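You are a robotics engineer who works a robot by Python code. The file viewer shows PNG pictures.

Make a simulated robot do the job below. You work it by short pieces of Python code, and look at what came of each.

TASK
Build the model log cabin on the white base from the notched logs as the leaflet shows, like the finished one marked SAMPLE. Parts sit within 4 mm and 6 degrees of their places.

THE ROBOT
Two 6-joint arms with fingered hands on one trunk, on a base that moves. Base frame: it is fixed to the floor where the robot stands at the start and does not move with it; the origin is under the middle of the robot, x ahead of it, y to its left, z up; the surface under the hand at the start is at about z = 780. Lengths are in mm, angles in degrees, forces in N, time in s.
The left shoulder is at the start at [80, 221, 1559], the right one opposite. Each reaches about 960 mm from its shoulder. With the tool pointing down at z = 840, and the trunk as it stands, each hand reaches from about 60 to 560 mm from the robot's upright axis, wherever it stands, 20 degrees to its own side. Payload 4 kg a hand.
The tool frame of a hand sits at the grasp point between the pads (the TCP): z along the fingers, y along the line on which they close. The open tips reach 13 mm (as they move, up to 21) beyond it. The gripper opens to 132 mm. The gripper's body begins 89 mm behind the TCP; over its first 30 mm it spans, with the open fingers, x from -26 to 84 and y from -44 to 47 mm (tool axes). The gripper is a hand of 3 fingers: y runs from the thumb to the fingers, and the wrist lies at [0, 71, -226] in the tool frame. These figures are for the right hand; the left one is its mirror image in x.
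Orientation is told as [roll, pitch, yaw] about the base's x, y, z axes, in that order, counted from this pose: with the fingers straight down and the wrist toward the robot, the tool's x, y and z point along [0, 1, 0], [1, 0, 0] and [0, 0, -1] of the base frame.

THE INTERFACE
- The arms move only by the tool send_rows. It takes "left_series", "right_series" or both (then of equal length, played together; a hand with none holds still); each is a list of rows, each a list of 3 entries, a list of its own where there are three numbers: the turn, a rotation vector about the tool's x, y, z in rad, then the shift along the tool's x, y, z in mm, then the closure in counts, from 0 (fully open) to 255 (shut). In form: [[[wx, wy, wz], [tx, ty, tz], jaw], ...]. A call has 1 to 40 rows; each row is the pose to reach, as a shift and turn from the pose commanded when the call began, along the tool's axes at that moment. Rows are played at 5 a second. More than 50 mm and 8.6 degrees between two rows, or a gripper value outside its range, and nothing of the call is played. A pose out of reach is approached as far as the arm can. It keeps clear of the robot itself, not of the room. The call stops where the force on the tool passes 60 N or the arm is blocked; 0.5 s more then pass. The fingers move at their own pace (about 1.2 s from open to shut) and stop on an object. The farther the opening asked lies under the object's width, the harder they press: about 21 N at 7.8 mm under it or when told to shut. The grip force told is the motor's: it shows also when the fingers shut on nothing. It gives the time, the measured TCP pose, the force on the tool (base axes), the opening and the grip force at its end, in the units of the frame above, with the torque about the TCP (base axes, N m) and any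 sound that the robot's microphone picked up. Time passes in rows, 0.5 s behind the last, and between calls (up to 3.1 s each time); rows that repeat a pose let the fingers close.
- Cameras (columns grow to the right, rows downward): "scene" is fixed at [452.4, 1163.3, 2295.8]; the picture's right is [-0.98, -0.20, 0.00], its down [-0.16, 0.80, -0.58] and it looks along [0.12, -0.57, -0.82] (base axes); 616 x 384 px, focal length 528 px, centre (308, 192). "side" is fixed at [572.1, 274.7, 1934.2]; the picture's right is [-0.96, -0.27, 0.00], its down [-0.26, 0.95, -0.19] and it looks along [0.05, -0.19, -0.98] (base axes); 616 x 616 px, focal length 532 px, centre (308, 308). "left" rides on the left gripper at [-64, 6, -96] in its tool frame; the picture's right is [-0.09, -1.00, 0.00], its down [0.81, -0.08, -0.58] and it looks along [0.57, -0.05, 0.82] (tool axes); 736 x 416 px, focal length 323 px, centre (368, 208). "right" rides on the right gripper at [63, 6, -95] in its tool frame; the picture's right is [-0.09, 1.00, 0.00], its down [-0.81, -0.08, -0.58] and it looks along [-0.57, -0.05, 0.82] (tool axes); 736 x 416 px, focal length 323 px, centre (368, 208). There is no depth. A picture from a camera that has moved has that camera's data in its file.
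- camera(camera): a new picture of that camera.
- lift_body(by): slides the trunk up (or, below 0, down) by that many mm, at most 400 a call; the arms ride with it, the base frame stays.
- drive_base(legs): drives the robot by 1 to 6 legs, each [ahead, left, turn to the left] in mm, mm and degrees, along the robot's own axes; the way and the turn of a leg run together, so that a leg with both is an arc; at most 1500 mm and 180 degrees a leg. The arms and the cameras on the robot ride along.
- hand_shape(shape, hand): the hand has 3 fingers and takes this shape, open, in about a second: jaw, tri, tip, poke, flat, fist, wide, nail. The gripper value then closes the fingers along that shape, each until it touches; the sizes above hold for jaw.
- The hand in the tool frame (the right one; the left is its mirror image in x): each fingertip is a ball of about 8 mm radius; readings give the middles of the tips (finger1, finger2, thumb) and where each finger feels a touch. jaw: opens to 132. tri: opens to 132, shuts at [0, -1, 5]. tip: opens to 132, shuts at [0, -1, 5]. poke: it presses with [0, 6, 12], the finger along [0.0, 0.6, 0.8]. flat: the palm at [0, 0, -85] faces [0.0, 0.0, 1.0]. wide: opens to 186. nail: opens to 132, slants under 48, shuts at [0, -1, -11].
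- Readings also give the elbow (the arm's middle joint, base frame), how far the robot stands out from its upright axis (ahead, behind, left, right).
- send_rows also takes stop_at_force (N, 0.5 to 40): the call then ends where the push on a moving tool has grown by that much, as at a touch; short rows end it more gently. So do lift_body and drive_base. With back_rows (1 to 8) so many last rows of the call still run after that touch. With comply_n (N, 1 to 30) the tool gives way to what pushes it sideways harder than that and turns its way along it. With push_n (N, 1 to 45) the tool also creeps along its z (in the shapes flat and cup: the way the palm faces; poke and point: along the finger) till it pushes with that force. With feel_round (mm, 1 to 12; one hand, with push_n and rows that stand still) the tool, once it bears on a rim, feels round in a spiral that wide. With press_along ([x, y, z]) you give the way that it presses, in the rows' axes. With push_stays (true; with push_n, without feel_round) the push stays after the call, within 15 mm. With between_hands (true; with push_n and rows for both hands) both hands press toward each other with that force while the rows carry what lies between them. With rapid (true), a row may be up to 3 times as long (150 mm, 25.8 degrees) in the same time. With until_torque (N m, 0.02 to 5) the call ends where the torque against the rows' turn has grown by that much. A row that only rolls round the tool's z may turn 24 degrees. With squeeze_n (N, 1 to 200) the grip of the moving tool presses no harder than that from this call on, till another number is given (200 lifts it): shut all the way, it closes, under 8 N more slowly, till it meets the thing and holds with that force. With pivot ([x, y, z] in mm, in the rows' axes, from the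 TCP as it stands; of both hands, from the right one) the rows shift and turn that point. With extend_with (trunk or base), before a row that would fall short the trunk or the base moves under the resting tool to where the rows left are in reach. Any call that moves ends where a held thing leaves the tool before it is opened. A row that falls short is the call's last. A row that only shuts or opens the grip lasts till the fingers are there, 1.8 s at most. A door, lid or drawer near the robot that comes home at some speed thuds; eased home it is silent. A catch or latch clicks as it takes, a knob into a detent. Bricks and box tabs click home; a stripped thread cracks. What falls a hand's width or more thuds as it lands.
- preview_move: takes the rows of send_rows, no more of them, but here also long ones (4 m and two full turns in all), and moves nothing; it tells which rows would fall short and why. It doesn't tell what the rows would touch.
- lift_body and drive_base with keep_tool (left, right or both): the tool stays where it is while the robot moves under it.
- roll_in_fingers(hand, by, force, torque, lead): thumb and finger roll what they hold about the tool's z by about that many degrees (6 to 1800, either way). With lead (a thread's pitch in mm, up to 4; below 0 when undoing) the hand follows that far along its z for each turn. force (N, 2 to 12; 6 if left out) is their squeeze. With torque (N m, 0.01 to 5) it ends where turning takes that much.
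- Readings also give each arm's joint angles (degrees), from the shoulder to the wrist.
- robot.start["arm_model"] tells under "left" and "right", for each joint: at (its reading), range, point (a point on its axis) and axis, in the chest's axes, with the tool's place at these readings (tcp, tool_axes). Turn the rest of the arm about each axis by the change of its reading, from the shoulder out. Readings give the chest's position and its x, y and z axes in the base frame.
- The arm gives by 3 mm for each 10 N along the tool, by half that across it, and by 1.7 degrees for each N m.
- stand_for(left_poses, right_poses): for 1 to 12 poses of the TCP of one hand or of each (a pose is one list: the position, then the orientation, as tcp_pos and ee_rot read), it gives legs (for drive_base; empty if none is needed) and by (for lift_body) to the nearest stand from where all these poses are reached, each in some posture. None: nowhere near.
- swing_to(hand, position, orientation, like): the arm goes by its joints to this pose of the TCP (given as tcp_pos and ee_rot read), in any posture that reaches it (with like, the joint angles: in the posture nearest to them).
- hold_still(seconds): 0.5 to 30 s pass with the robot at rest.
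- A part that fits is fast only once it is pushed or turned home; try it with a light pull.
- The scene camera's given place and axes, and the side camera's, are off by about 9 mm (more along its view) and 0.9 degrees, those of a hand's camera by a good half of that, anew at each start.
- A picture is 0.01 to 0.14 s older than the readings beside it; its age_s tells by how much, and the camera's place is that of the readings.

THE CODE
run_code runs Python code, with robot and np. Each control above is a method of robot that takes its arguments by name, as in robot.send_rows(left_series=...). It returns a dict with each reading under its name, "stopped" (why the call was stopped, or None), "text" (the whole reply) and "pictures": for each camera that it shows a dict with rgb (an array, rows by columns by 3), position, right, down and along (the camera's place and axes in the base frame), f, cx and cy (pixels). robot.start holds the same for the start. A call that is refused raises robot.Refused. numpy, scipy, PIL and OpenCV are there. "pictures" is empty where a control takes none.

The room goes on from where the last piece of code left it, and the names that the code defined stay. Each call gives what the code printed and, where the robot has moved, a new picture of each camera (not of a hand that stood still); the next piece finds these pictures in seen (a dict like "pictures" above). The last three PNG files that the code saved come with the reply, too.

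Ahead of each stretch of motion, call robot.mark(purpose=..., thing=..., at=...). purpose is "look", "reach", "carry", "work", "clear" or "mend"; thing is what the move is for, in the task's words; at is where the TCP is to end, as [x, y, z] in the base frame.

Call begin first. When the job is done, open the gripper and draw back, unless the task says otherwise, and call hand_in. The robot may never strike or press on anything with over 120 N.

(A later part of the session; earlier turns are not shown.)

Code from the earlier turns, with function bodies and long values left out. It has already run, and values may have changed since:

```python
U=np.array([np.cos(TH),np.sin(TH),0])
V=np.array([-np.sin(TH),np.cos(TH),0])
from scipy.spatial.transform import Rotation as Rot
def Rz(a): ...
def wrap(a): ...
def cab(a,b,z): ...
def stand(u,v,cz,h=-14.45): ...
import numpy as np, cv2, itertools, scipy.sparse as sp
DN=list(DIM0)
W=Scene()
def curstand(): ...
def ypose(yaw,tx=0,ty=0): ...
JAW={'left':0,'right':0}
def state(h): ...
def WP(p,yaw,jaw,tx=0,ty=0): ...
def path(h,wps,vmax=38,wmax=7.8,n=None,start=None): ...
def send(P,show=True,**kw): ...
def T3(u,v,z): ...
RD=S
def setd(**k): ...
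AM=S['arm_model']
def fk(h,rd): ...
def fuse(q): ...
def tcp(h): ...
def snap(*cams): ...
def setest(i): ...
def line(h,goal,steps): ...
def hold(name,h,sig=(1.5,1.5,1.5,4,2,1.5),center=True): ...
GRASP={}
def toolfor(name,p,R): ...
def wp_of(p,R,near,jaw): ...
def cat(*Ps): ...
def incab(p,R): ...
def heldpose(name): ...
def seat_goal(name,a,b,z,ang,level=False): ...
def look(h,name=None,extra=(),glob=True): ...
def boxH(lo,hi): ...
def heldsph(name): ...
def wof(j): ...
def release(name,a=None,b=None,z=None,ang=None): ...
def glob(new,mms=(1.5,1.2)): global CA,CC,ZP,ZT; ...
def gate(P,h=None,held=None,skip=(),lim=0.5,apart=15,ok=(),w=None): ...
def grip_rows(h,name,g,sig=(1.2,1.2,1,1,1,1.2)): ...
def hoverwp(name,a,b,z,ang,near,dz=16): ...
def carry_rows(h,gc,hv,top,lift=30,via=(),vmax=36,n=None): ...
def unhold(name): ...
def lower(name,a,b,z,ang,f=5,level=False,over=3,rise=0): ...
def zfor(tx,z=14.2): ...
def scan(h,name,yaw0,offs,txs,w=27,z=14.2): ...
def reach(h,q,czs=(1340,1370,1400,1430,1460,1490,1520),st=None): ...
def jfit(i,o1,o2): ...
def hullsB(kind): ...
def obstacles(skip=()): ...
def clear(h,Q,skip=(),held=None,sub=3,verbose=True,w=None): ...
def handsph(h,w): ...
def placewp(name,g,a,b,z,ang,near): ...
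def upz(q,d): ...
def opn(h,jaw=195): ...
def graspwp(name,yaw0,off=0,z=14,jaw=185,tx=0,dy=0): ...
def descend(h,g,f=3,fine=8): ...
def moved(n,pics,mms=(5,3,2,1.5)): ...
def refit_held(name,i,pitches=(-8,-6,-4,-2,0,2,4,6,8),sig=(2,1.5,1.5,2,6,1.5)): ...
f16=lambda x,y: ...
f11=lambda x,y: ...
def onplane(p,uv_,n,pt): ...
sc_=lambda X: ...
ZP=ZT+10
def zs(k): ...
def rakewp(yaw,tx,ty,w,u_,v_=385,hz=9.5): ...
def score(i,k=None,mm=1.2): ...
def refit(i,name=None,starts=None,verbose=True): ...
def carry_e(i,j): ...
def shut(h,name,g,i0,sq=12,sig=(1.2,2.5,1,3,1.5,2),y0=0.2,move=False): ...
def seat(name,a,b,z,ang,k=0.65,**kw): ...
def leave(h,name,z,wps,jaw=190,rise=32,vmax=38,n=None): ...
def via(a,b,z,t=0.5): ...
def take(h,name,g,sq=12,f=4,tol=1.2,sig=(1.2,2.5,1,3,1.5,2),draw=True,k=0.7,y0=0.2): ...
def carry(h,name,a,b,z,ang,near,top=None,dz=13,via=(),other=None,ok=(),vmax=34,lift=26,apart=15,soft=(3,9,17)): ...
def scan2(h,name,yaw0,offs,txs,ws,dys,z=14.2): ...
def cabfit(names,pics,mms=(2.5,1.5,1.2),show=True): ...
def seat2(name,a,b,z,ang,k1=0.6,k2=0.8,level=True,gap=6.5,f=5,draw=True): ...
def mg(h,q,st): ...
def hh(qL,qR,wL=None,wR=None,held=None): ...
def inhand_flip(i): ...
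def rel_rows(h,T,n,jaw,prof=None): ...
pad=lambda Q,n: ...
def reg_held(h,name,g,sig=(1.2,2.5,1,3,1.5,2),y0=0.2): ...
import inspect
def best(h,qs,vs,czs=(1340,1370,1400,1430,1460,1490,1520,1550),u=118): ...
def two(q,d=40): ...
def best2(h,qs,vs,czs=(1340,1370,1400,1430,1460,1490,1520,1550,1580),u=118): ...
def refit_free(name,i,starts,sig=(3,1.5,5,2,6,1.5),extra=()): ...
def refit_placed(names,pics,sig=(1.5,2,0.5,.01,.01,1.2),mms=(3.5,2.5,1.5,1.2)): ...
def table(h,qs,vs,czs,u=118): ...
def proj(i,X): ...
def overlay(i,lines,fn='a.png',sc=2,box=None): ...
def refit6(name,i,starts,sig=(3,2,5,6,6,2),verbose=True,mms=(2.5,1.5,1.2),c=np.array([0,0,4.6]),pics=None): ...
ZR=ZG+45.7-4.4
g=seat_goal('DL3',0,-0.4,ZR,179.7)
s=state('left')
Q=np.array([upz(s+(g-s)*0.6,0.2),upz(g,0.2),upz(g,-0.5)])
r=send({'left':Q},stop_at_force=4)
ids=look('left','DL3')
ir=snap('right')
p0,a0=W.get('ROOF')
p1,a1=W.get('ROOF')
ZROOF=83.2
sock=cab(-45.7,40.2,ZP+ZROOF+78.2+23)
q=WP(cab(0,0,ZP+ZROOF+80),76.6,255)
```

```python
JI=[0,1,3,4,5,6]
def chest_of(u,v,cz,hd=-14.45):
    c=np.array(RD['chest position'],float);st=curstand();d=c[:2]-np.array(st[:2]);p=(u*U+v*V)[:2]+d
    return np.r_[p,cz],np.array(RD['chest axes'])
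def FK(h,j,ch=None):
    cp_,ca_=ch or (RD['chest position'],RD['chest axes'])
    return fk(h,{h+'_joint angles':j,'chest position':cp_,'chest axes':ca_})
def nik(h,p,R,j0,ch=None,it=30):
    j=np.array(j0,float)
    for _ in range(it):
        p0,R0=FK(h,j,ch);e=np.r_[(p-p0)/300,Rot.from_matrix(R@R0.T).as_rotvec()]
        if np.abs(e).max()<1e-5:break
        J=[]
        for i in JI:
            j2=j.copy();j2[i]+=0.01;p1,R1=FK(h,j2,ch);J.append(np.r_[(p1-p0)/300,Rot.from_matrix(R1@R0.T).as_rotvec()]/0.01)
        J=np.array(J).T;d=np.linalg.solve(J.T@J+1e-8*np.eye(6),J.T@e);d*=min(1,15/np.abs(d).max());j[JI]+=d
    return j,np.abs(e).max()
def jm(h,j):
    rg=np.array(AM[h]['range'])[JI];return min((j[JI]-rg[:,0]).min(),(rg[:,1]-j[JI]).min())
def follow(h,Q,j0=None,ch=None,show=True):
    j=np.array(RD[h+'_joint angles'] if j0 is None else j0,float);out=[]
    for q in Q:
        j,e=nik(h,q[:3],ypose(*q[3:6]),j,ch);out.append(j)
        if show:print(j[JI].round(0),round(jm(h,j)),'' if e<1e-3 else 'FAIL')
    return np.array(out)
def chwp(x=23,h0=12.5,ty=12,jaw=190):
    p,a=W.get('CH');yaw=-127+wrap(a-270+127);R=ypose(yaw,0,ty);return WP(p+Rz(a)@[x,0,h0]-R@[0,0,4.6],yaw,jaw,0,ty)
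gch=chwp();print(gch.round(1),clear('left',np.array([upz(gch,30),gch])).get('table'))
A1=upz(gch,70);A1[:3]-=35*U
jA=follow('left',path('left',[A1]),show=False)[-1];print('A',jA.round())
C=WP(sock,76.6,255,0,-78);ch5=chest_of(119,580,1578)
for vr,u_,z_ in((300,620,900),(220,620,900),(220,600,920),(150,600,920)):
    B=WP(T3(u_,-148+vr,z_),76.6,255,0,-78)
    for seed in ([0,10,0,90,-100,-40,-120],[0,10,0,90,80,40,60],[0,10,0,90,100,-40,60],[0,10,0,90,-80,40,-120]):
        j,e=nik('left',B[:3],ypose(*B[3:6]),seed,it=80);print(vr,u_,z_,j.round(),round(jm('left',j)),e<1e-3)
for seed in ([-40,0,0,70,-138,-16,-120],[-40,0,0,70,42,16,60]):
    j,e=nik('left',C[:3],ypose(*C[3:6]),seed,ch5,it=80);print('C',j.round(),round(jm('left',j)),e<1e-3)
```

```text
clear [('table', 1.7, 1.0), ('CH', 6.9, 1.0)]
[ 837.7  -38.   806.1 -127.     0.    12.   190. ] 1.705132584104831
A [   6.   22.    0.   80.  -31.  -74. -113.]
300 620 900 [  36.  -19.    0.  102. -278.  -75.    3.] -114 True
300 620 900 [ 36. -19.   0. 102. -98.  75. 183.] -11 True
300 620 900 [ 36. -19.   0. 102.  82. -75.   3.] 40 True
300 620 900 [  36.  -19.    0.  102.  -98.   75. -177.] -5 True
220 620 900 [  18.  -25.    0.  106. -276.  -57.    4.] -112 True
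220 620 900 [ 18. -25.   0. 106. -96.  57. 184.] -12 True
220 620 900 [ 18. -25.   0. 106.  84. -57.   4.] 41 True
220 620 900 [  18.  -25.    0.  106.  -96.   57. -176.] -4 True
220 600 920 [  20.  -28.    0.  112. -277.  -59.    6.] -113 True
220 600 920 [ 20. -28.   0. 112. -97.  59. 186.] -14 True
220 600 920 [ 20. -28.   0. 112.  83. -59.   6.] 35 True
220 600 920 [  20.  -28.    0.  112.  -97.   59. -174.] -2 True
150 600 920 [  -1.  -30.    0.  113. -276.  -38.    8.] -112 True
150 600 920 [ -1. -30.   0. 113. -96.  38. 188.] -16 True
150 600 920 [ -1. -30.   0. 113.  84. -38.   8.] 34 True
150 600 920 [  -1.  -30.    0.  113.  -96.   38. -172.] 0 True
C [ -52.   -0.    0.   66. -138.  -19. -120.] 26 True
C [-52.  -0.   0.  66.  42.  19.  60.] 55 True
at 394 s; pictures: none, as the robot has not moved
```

```python
def rq(z0,yaw,tx=0,ty=0): return WP(cab(0,0,ZP+z0+80),yaw,255,tx,ty)
for u_ in(119,70,20):
  for v_ in(340,400,460,520,600,680):
    st_=stand(u_,v_,1582);ch_=chest_of(u_,v_,1582)
    j,e=nik('left',C[:3],ypose(*C[3:6]),[-20,0,0,70,110,-30,0],ch_,it=80);j[4]=wrap(j[4]);j[6]=wrap(j[6])
    print(u_,v_,'roof',*[f"{z0}/{y}:{mg('right',rq(z0,y),st_)[0]:.0f}" for z0,y in((83,76.6),(110,76.6),(158,76.6),(158,90),(158,100))],'| ch',j[JI].round(),round(jm('left',j)),e<1e-3)
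```

```text
119 340 roof 83/76.6:-2 110/76.6:6 158/76.6:3 158/90:8 158/100:13 | ch [ -7. -19.  83. 112. -35. -25.] 47 True
119 400 roof 83/76.6:13 110/76.6:8 158/76.6:1 158/90:7 158/100:13 | ch [-23. -17.  81. 132. -23. -39.] 32 True
119 460 roof 83/76.6:12 110/76.6:8 158/76.6:1 158/90:8 158/100:14 | ch [-35. -13.  78. 164. -16. -68.] 0 True
119 520 roof 83/76.6:13 110/76.6:9 158/76.6:3 158/90:11 158/100:16 | ch [ -45.   -7.   73. -160.  -16. -100.] 4 True
119 600 roof 83/76.6:17 110/76.6:13 158/76.6:7 158/90:15 158/100:21 | ch [ -54.    3.   62. -136.  -21. -122.] 28 True
119 680 roof 83/76.6:22 110/76.6:19 158/76.6:13 158/90:21 158/100:26 | ch [ -61.   16.   45. -132.  -28. -124.] 32 True
70 340 roof 83/76.6:-20 110/76.6:-13 158/76.6:-0 158/90:7 158/100:13 | ch [ -6. -12.  77. 109. -36. -22.] 54 True
70 400 roof 83/76.6:-4 110/76.6:4 158/76.6:8 158/90:13 158/100:18 | ch [-19. -10.  76. 123. -25. -32.] 41 True
70 460 roof 83/76.6:9 110/76.6:14 158/76.6:7 158/90:13 158/100:19 | ch [-30.  -6.  72. 146. -18. -51.] 18 True
70 520 roof 83/76.6:19 110/76.6:15 158/76.6:8 158/90:15 158/100:20 | ch [-39.  -1.  67. 177. -15. -80.] -13 True
70 600 roof 83/76.6:21 110/76.6:17 158/76.6:11 158/90:18 158/100:24 | ch [ -48.    8.   55. -153.  -19. -107.] 11 True
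70 680 roof 83/76.6:26 110/76.6:22 158/76.6:16 158/90:23 158/100:29 | ch [ -55.   23.   34. -146.  -28. -110.] 18 True
20 340 roof 83/76.6:-40 110/76.6:-32 158/76.6:-21 158/90:-13 158/100:-7 | ch [ -5.  -5.  70. 108. -37. -21.] 56 True
20 400 roof 83/76.6:-25 110/76.6:-17 158/76.6:-5 158/90:3 158/100:9 | ch [-16.  -3.  69. 119. -27. -29.] 45 True
20 460 roof 83/76.6:-12 110/76.6:-4 158/76.6:9 158/90:17 158/100:23 | ch [-26.   0.  65. 136. -21. -43.] 28 True
20 520 roof 83/76.6:-1 110/76.6:7 158/76.6:14 158/90:20 158/100:25 | ch [-34.   6.  59. 161. -17. -65.] 3 True
20 600 roof 83/76.6:9 110/76.6:17 158/76.6:16 158/90:23 158/100:28 | ch [ -43.   15.   45. -170.  -20.  -91.] -6 True
20 680 roof 83/76.6:14 110/76.6:23 158/76.6:20 158/90:27 158/100:32 | ch [ -50.   33.   16. -162.  -33.  -96.] 2 False
at 394 s; pictures: none, as the robot has not moved
```

```python
def rfwp(x=-2,z=80,jaw=200):
    p,a=W.get('ROOF');return WP(p+Rz(a)@[x,0,z],167+wrap(a+90-167),jaw)
grf=rfwp();print(grf.round(1),clear('right',np.array([grf]),w=12),clear('right',np.array([grf]),w=28))
gch=chwp();hc=upz(gch,28);s=state('left')
w1=WP(T3(715,345,975),-111,190,0,4);w2=upz(gch,90);w2[:3]+=-20*U+35*V;w2[3]=-123
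QL=leave('left','DL3',124.2,[w1,w2,hc],jaw=190,rise=30);print(QL.round(0))
QR=path('right',[upz(grf,22)],n=len(QL))
P={'left':QL,'right':QR};gate(P,ok=('DL3',));J=follow('left',QL,show=False);print(min(jm('left',j) for j in J))
robot.mark(purpose='reach',thing='roof and chimney',at=[float(x) for x in grf[:3]])
r=send(P)
il=look('left');ir=look('right');W.draw(il[0],None,2,'a.png')
```

```text
clear [('ROOF', 0.4, 0.0)]
clear [('ROOF', 7.5, 0.0)]
[ 573.2 -320.5  869.1  168.     0.     0.   200. ] {'ROOF': np.float64(0.3770640609275908), 'table': np.float64(67.10007287391795), 'sample': np.float64(219.76643377220773), 'shelf': np.float64(225.83389546984796), 'leaflet': np.float64(315.1604792199936)} {'ROOF': np.float64(7.499767902261919), 'table': np.float64(67.10007287391795), 'sample': np.float64(215.2904055754692), 'shelf': np.float64(221.443872899817), 'leaflet': np.float64(311.8787979441181)}
[[ 756.  248.  939. -105.    2.    1.  190.]
 [ 756.  248.  957. -105.    2.    1.  190.]
 [ 761.  227.  973. -106.    1.    2.  190.]
 [ 769.  193.  974. -108.    1.    3.  190.]
 [ 778.  159.  975. -111.    0.    4.  190.]
 [ 787.  126.  971. -113.    0.    5.  190.]
 [ 797.   94.  960. -116.    0.    7.  190.]
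 [ 807.   64.  945. -118.    0.    9.  190.]
 [ 816.   36.  926. -120.    0.   11.  190.]
 [ 824.   10.  905. -122.    0.   12.  190.]
 [ 831.  -13.  880. -124.    0.   12.  190.]
 [ 836.  -31.  850. -126.    0.   12.  190.]
 [ 838.  -38.  834. -127.    0.   12.  190.]]
rows 13 arms apart 157 {'left': (np.float64(23.1), 4, 6, [5.0, 28.0, 65.0, 33.0, -66.0, 107.0]), 'right': (np.float64(16.3), 0, 0, [28.0, 7.0, 105.0, -17.0, -76.0, -155.0])}
clear [('DL3', 5.8, 0.0), ('CH', 15.8, 12.0), ('table', 29.7, 12.0)]
clear [('ROOF', 11.9, 12.0)]
23.593612969309135
t 398.1 stopped: None chest [82.4, -175.5, 1391.0] base [81.1, -173.9, -14.4]
  left [838.7, -37.0, 832.8] [12.2, -0.1, -126.8] F [0.3, 0.0, 0.1] w 33.8 gf 0.1 j [5.3, 27.4, 0.0, 65.5, -32.5, -66.0, -107.2]
  right [573.1, -320.4, 890.8] [-0.1, -0.1, 167.7] F [-0.1, -0.3, -0.2] w 27.8 gf 0.0 j [-28.8, 6.5, 0.0, 106.0, -17.4, -76.1, -154.5]
  * ["left joints allow a turn about the tool's z of: [50.0, -90.0]", "right joints allow a turn about the tool's z of: [70.0, -10.0]"]
pic [200] e [ 0.14 -0.2  -0.8  -0.   -0.01 -0.01]
pic [201] e [ 0.35 -0.56 -0.14 -0.03 -0.02  0.01]
at 398 s; pictures: scene, right, left, side, a.png
```

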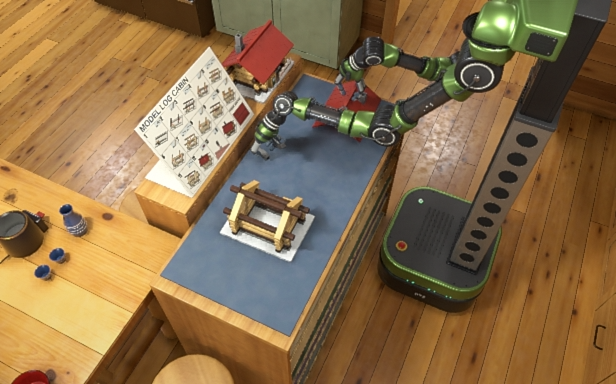

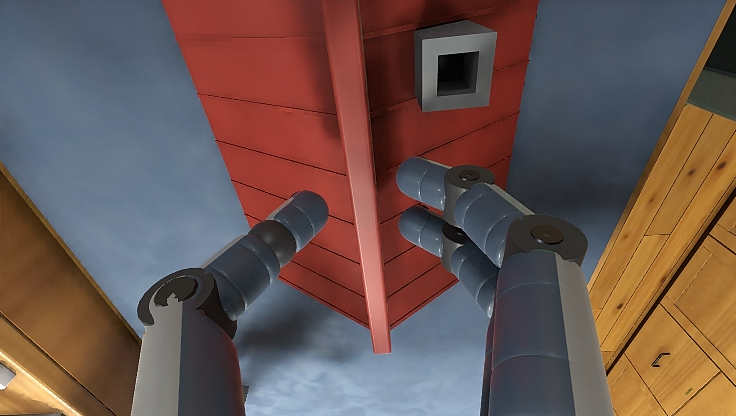

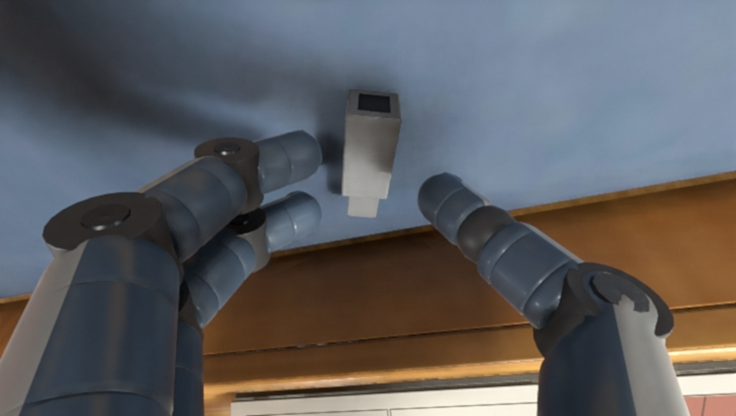

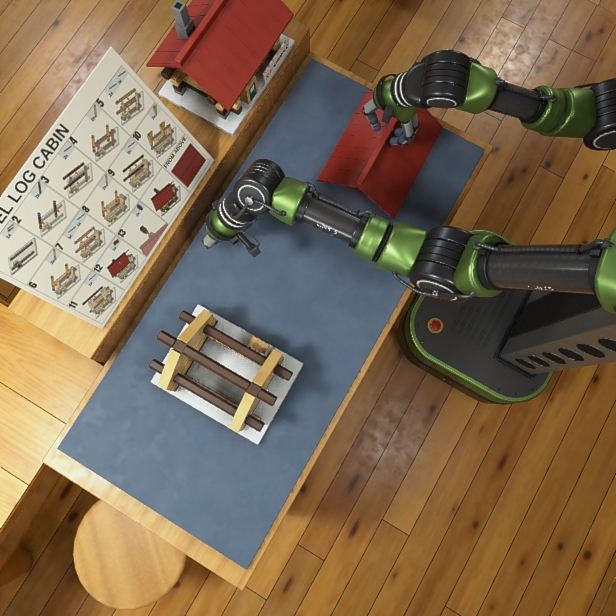

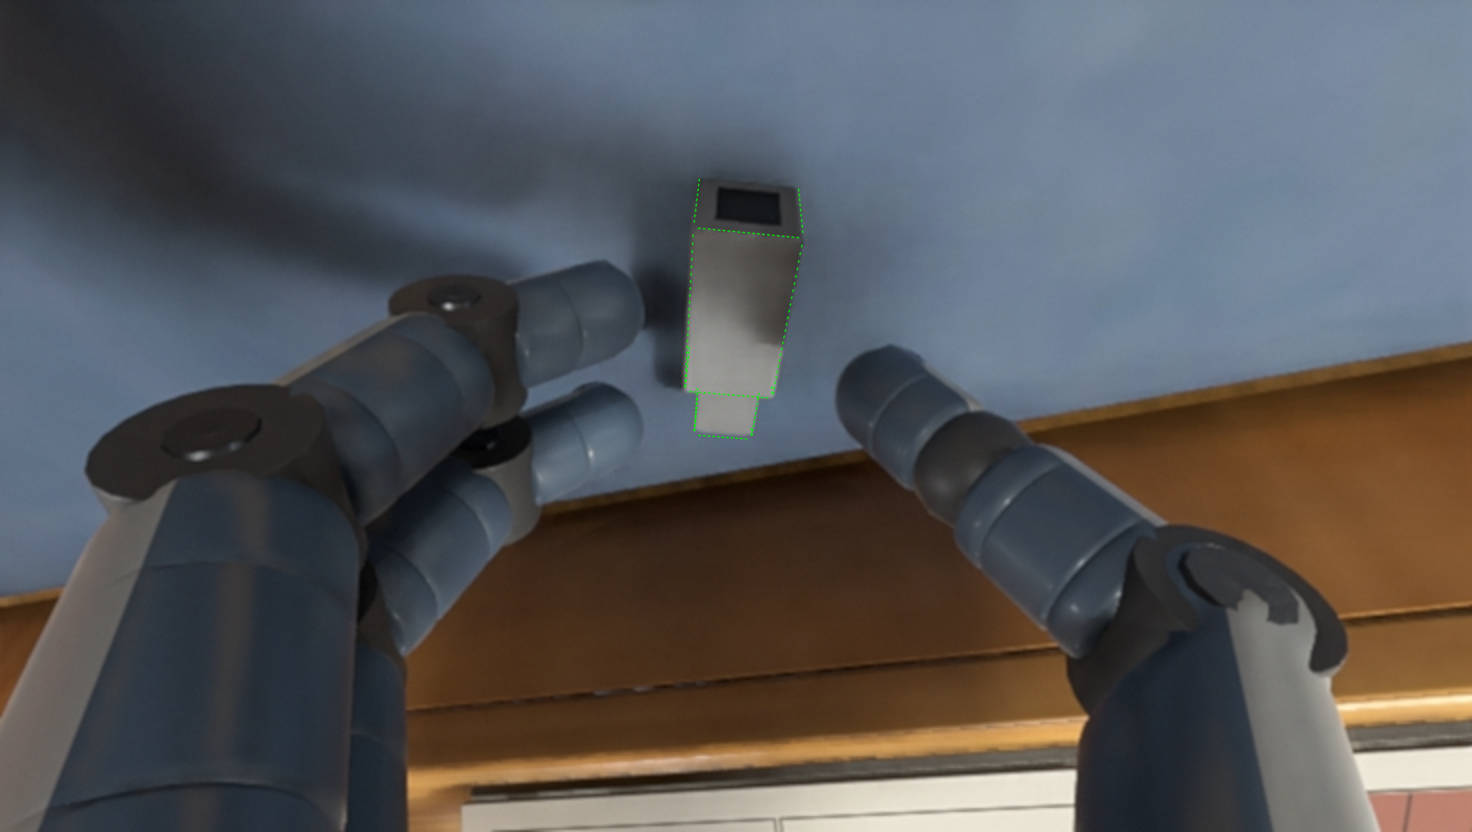

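```python
W.fit([200],mms=(2,1.5,1.2),cams=False,dims=False,free=[W.world['CH']]);setest(200)
gch=chwp(h0=12.6);grf=rfwp(z=80.3)
def dsc(h,g,k=0.7):
    s=state(h);g2=g.copy();g2[:2]=s[:2]+k*(g[:2]-s[:2]);print(h,(g2-s)[:6].round(1));return descend(h,g2)
QL=dsc('left',gch);QR=dsc('right',grf);n=max(len(QL),len(QR))
r=send({'left':pad(QL,n),'right':pad(QR,n)},stop_at_force=4)
il=look('left');ir=look('right');print('left to go',(gch-state('left'))[:6].round(1),(grf-state('right'))[:6].round(1))
W.draw(il[0],(200,50,560,300),4,'a.png');W.draw(ir[0],None,2,'b.png')
```

```text
left [ -0.7  -0.  -25.6   0.1   0.1  -0.2]
right [  0.2   0.2 -21.4   0.3   0.    0.1]
t 400.1 stopped: None chest [82.5, -175.4, 1391.0] base [81.1, -173.9, -14.4]
  left [839.1, -39.8, 807.2] [11.8, 0.2, -126.8] F [0.1, -0.5, 0.0] w 33.8 gf 0.0 j [5.0, 28.4, 0.0, 59.8, -34.3, -62.4, -104.1]
  right [575.2, -319.7, 868.9] [0.0, -0.1, 168.1] F [0.1, -0.1, -0.7] w 27.8 gf 0.0 j [-28.7, 5.9, 0.0, 103.0, -17.4, -72.6, -154.0]
  * ["left joints allow a turn about the tool's z of: [50.0, -70.0]", "right joints allow a turn about the tool's z of: [80.0, -10.0]"]
pic [202] e [ 0.44 -0.08 -0.65 -0.   -0.01 -0.  ]
pic [203] e [-0.42 -0.03 -0.17 -0.02  0.01  0.01]
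left to go [-2.   1.8 -0.4  0.  -0.2  0.2] [-1.2 -0.3  0.2 -0.2  0.   0. ]
at 400 s; pictures: scene, right, left, side, a.png, b.png
```

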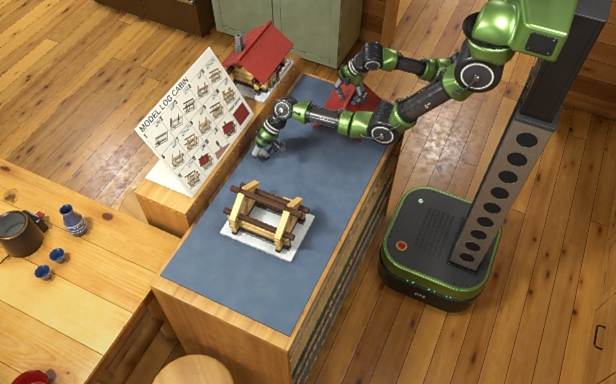

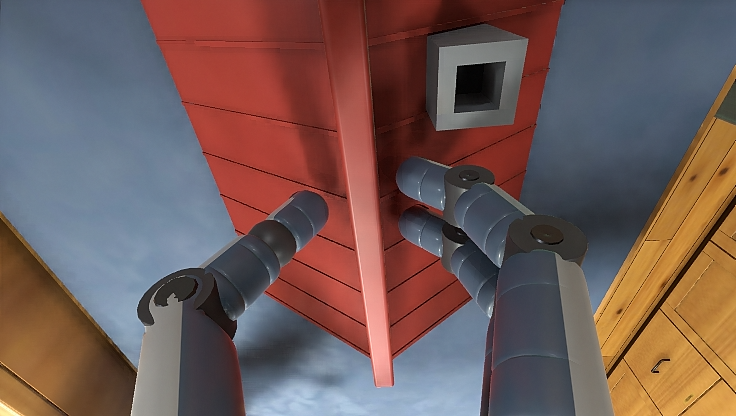

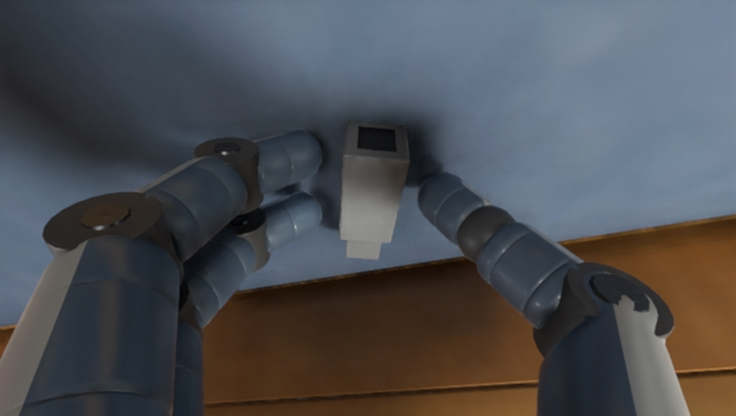

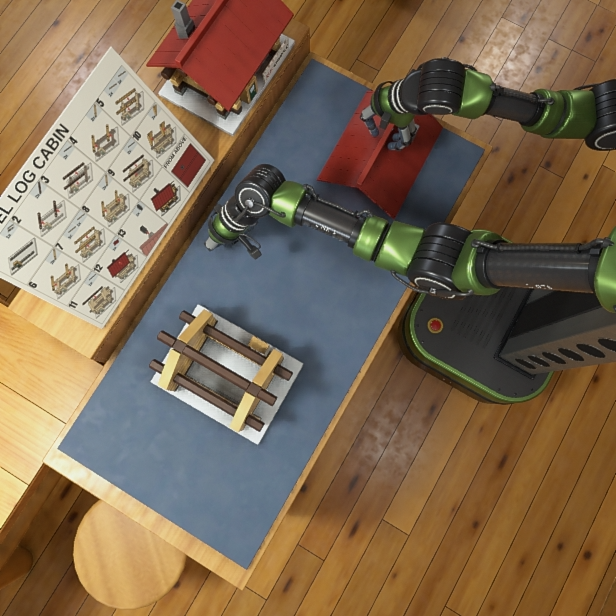

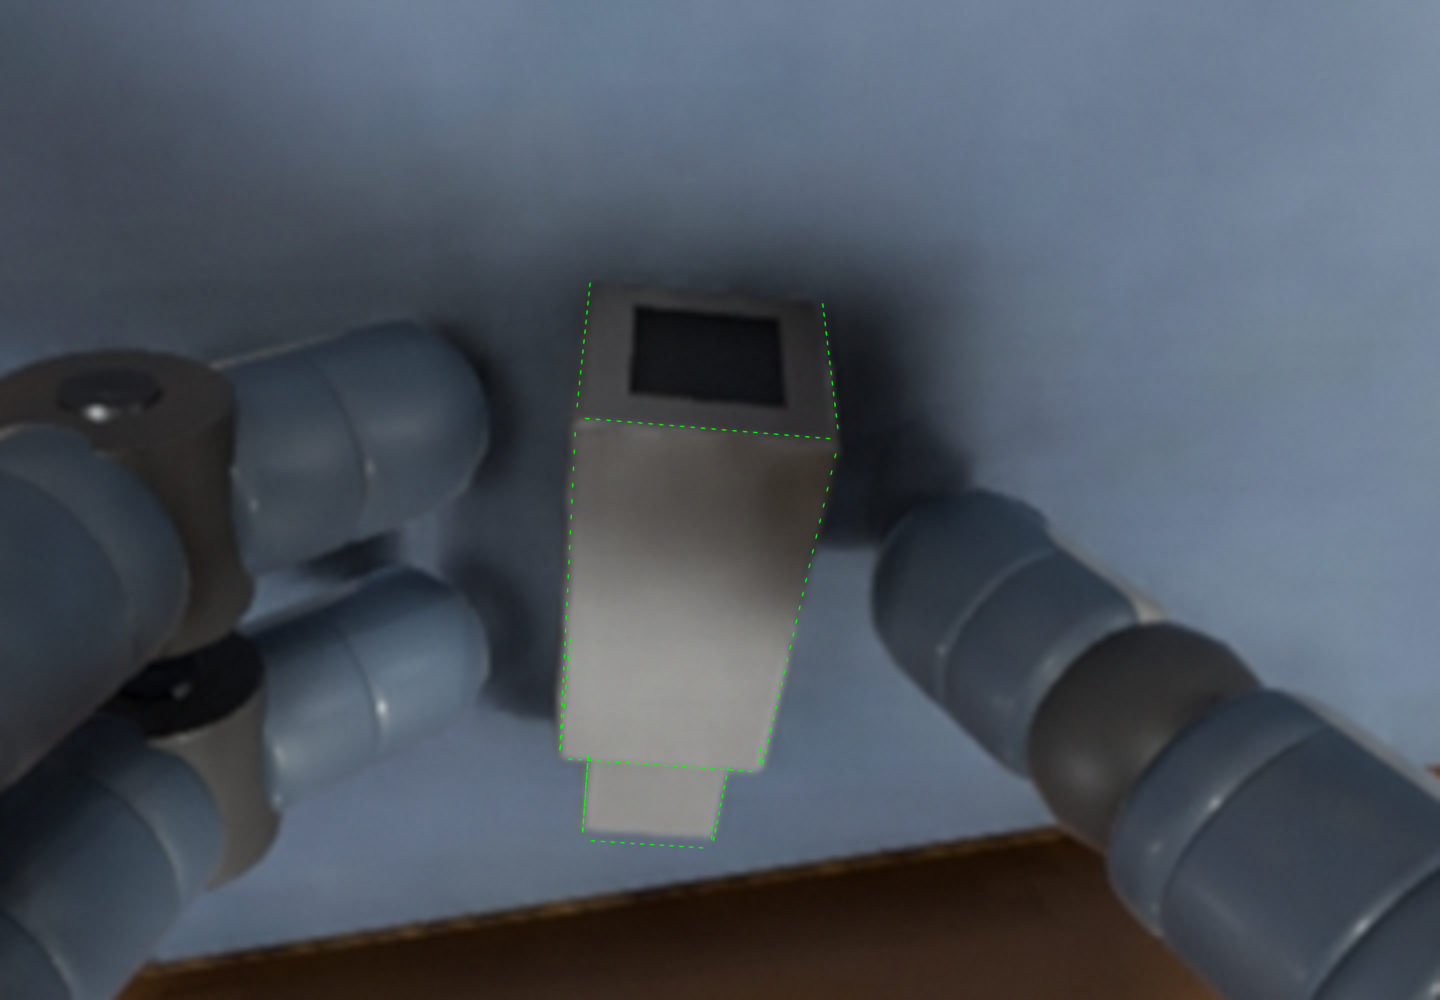

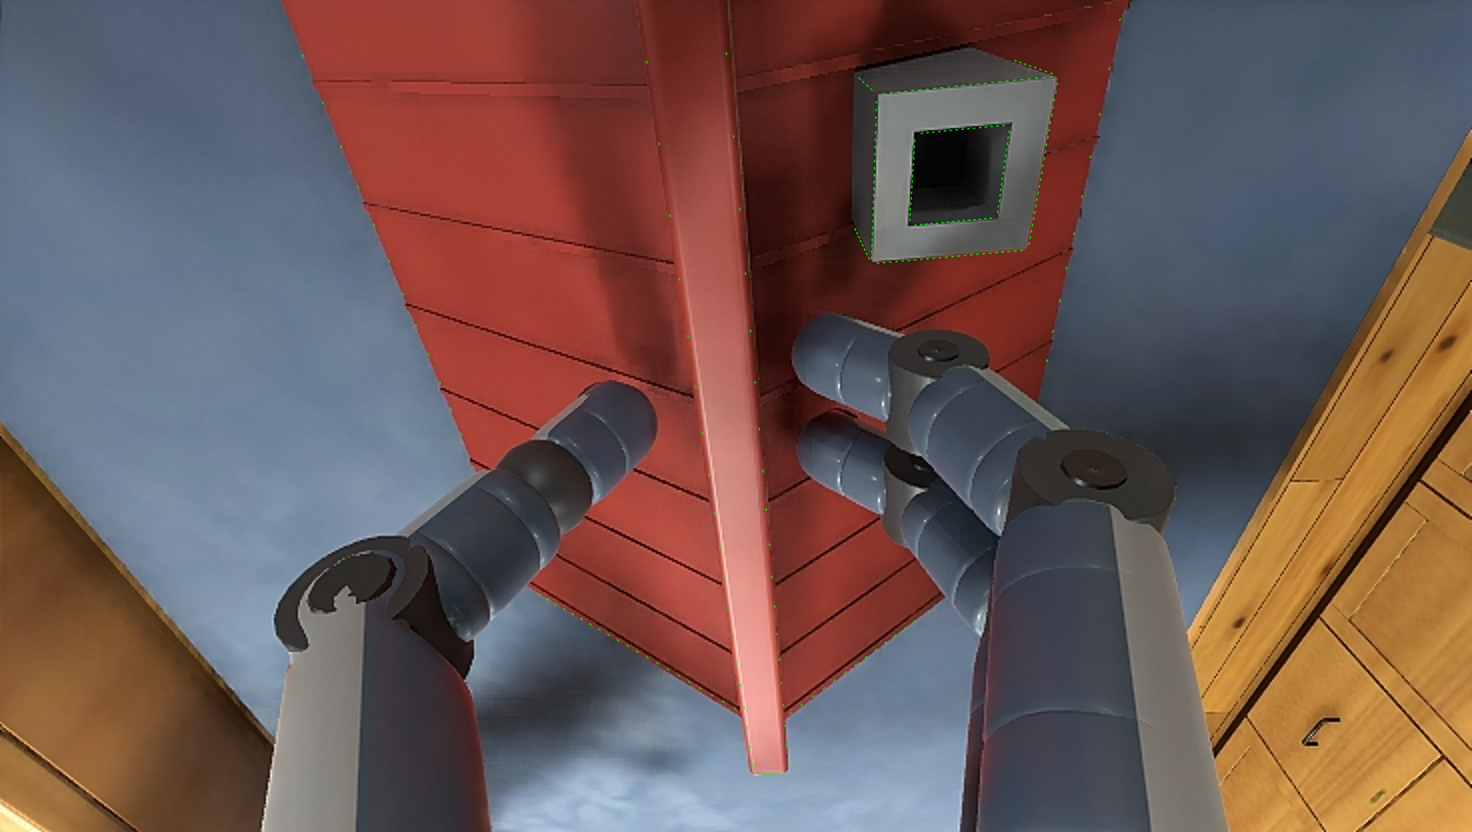

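```python
def shutrows(h,g,k=1.0):
    s=state(h);g=s+(g-s)*k;g[6]=JAW[h];gc=g.copy();gc[6]=255;GRASP[h]=(g[:3],ypose(*g[3:6]));return np.array([g,gc])
P={'left':shutrows('left',gch,0.9),'right':shutrows('right',grf,0.8)}
r=send(P,squeeze_n=13)
il=reg_held('left','CH',gch,sig=(1.5,2,1.5,3,3,3));ir=reg_held('right','ROOF',grf,sig=(1.5,2,1,2,1,2))
W.draw(il[0],(200,50,560,300),4,'a.png');W.draw(ir[0],None,2,'b.png')
```

```text
t 401.9 stopped: None chest [82.4, -175.5, 1391.0] base [81.1, -173.9, -14.4]
  left [837.2, -38.1, 806.3] [12.1, -0.1, -126.9] F [0.3, -0.4, 0.0] w 17.7 gf 13.6 j [5.3, 27.8, 0.0, 60.7, -33.6, -62.4, -104.5]
  right [571.9, -319.7, 869.1] [-0.1, -0.2, 168.1] F [0.1, -0.4, 0.4] w 9.3 gf 12.8 j [-28.7, 5.7, 0.0, 103.3, -17.3, -72.9, -154.0]
  * ['left_touch: [[-10.8, 11.2, 5.5], [12.0, 13.3, 4.4], [-0.1, -8.2, 3.7]]', 'right_touch: [[12.0, 7.0, 8.6], [-11.5, 6.4, 7.7], [0.0, -7.4, 3.0]]', "left joints allow a turn about the tool's z of: [50.0, -70.0]", "right joints allow a turn about the tool's z of: [80.0, -10.0]"]
CH in hand [19.38  1.24 10.44] cabin [ 163.8  -271.1    -8.19  157.22    0.78   -1.58] score 59
ROOF in hand [-2.38 -1.11 70.87] cabin [ -47.9  -594.34   -9.87   91.26   -0.3    -0.25] score 143
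at 402 s; pictures: scene, right, left, side, a.png, b.png
```

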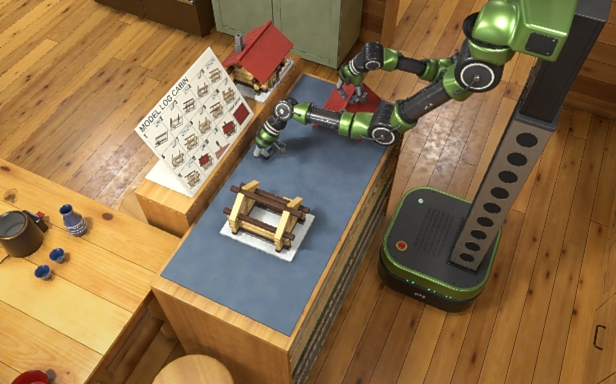

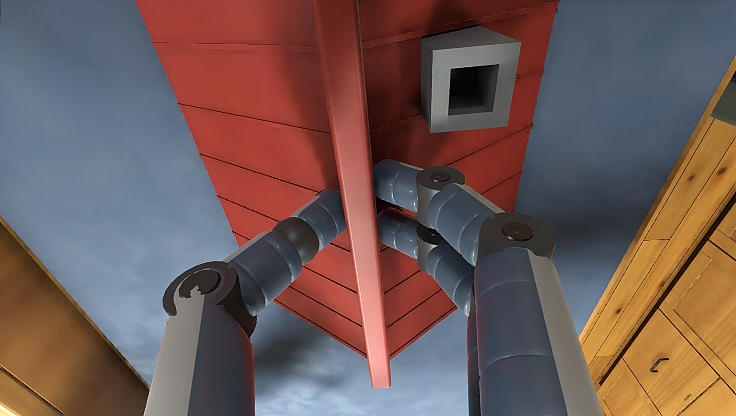

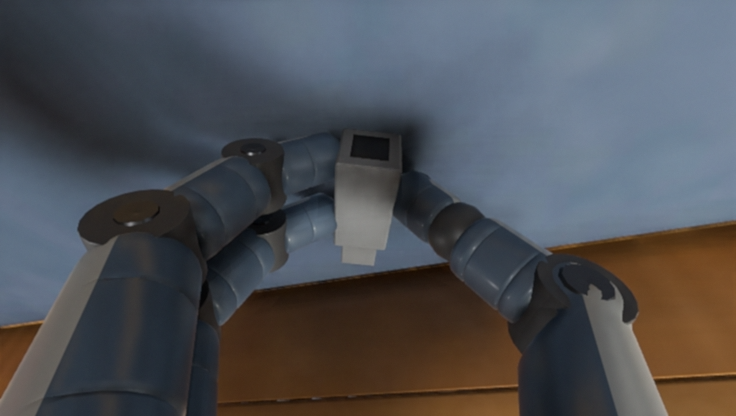

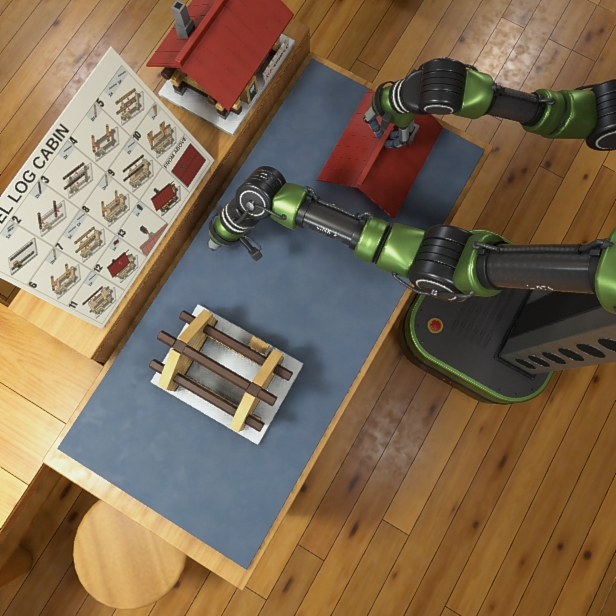

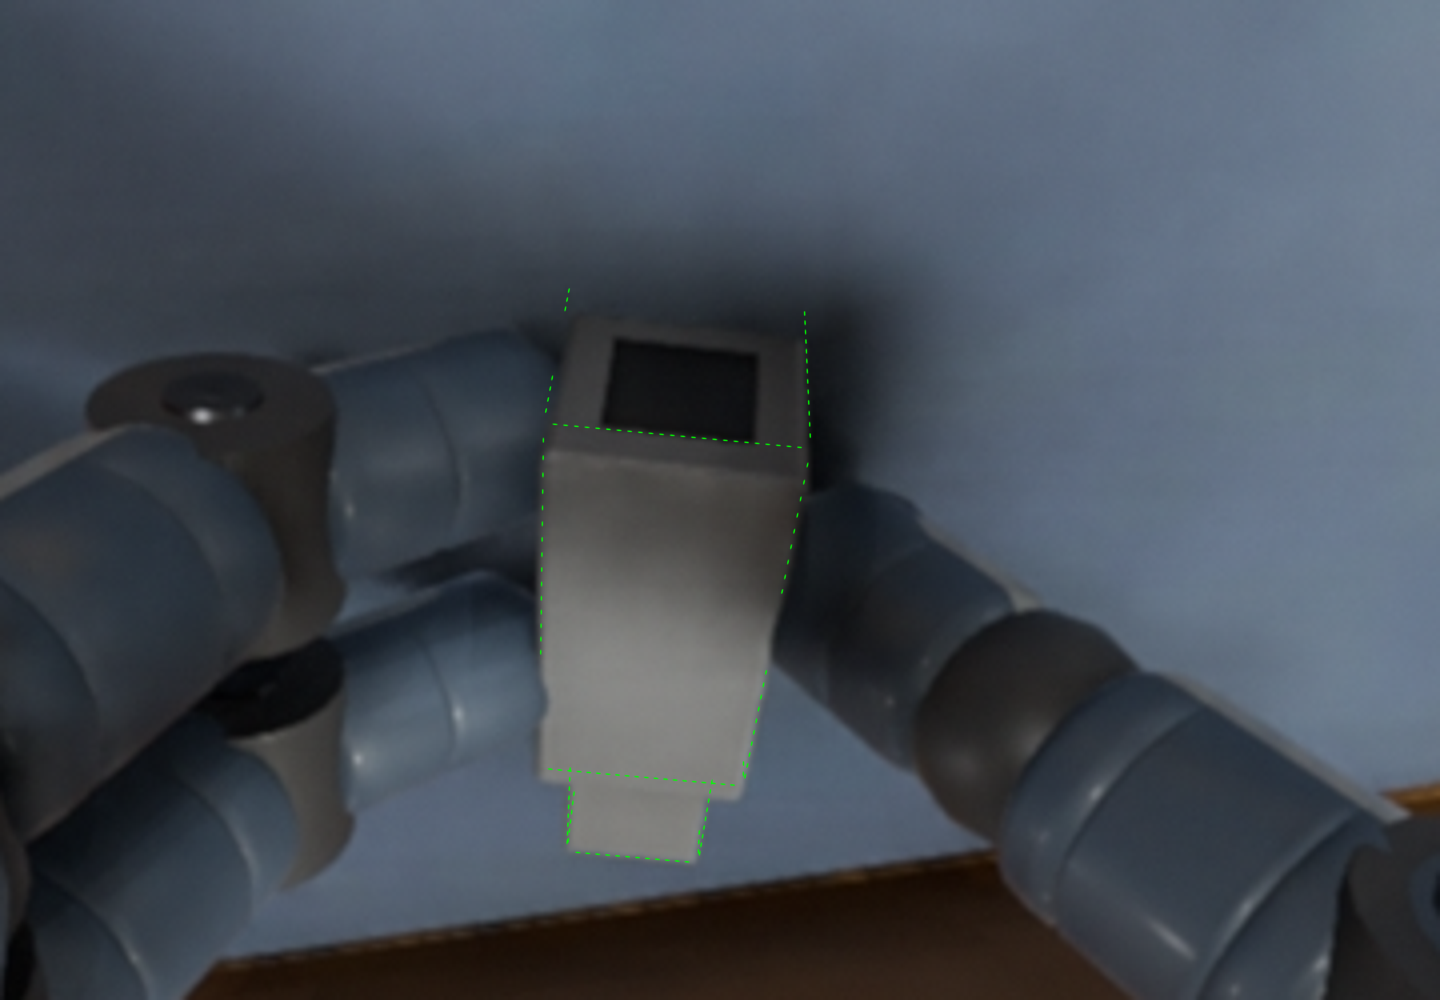

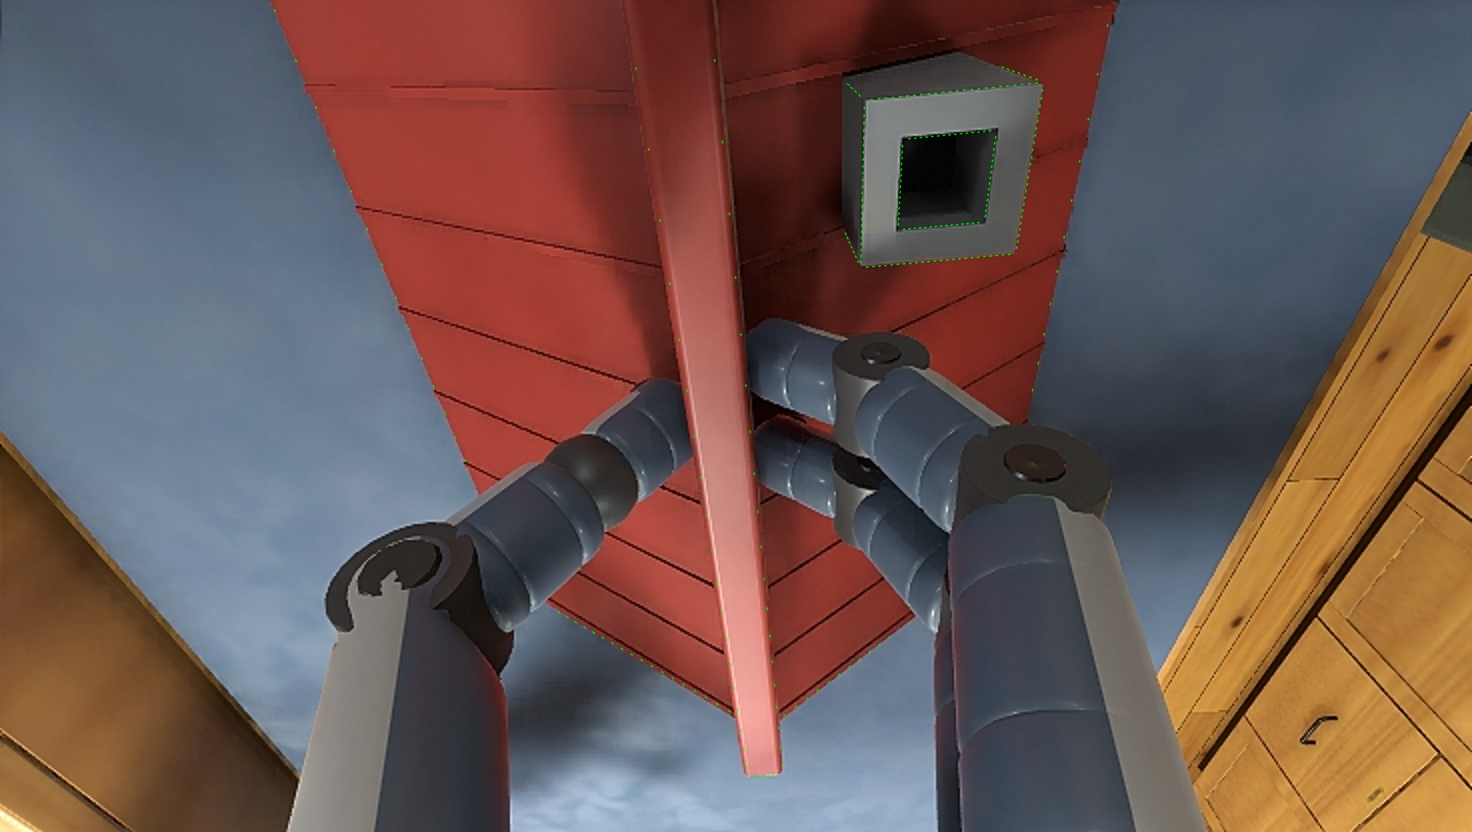

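```python
print(il,ir);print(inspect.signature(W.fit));print(W.dims())
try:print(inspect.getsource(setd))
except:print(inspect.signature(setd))
print(np.round(W.dsig,2))
```

```text
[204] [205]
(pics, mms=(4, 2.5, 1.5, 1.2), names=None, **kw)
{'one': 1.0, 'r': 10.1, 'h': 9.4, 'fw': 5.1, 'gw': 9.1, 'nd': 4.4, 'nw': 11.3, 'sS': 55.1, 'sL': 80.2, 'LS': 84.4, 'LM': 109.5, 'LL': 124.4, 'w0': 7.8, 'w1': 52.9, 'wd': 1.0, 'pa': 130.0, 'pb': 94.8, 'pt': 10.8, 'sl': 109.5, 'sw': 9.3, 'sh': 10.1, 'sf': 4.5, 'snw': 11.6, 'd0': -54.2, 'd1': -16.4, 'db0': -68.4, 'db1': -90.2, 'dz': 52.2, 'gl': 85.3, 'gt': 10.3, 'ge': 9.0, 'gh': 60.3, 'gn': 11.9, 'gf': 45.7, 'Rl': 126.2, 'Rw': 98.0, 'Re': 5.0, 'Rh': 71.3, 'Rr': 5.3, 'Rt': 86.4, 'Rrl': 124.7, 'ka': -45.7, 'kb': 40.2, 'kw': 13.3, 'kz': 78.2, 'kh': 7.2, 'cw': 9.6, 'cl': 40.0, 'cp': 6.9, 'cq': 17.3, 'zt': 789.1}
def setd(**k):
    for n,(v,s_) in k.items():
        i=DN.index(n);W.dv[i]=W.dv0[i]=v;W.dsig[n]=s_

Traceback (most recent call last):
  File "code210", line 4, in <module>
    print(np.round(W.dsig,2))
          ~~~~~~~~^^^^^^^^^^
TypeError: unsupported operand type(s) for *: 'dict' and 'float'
at 402 s; pictures: none, as the robot has not moved
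```

```python
def fitdims(names,pics,free,sig=1.0,mms=(2,1.2,0.8)):
    ds=dict(W.dsig);dv0=W.dv0.copy();W.dv0[:]=W.dv
    for n in DN:W.dsig[n]=1e-4
    for n in names:W.dsig[n]=sig
    try:W.fit(pics,mms=mms,cams=False,dims=True,free=free)
    finally:
        W.dsig.clear();W.dsig.update(ds)
        for i,n in enumerate(DN):
            if n not in names:W.dv0[i]=dv0[i]
    print({n:round(float(W.dv[DN.index(n)]),2) for n in names})
W.dv[DN.index('cq')]=W.dv0[DN.index('cq')]=15.5
refit6('CH',204,[(dx,0,0,0,0,0) for dx in(0,1.5,3,4.5)],sig=(2,1.5,1.5,3,3,3))
kt=W.pics[202]['world']['CH'];kh=W.world['CH']
fitdims(['cw','cl','cp','cq'],[184,189,192,200,202,204],[kt,kh]);setest(204)
I=W.inst[kh];print(I['p'].round(2),Rot.from_matrix(I['R']).as_euler('xyz',degrees=True).round(1),incab(*heldpose('CH')))
W.draw(204,(310,110,430,280),7,'a.png');W.draw(200,(310,70,430,240),7,'b.png')
```

```text
(0, 0, 0, 0, 0, 0) 63 [17.8  0.9 18.7] [ 163.89 -271.12   -7.11  157.13    1.84   -1.88]
(1.5, 0, 0, 0, 0, 0) 63 [17.9  1.  18.8] [ 163.99 -271.18   -7.19  157.14    1.91   -1.82]
(3, 0, 0, 0, 0, 0) 75 [18.9  0.7 19.7] [ 165.16 -271.43   -7.81  157.19   -0.2    -2.44]
(4.5, 0, 0, 0, 0, 0) 74 [19.   0.7 19.8] [ 165.27 -271.46   -7.89  157.19   -0.15   -2.46]
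best 75 [18.93  0.72 19.67] [ 165.16 -271.43   -7.81  157.19   -0.2    -2.44]
{'cw': 9.77, 'cl': 40.07, 'cp': 6.87, 'cq': 15.89}
[19.67  0.7  20.92] [177.3  12.  179.4] [ 166.07 -271.8    -8.88  157.12    0.17   -2.4 ]
at 402 s; pictures: a.png, b.png
```

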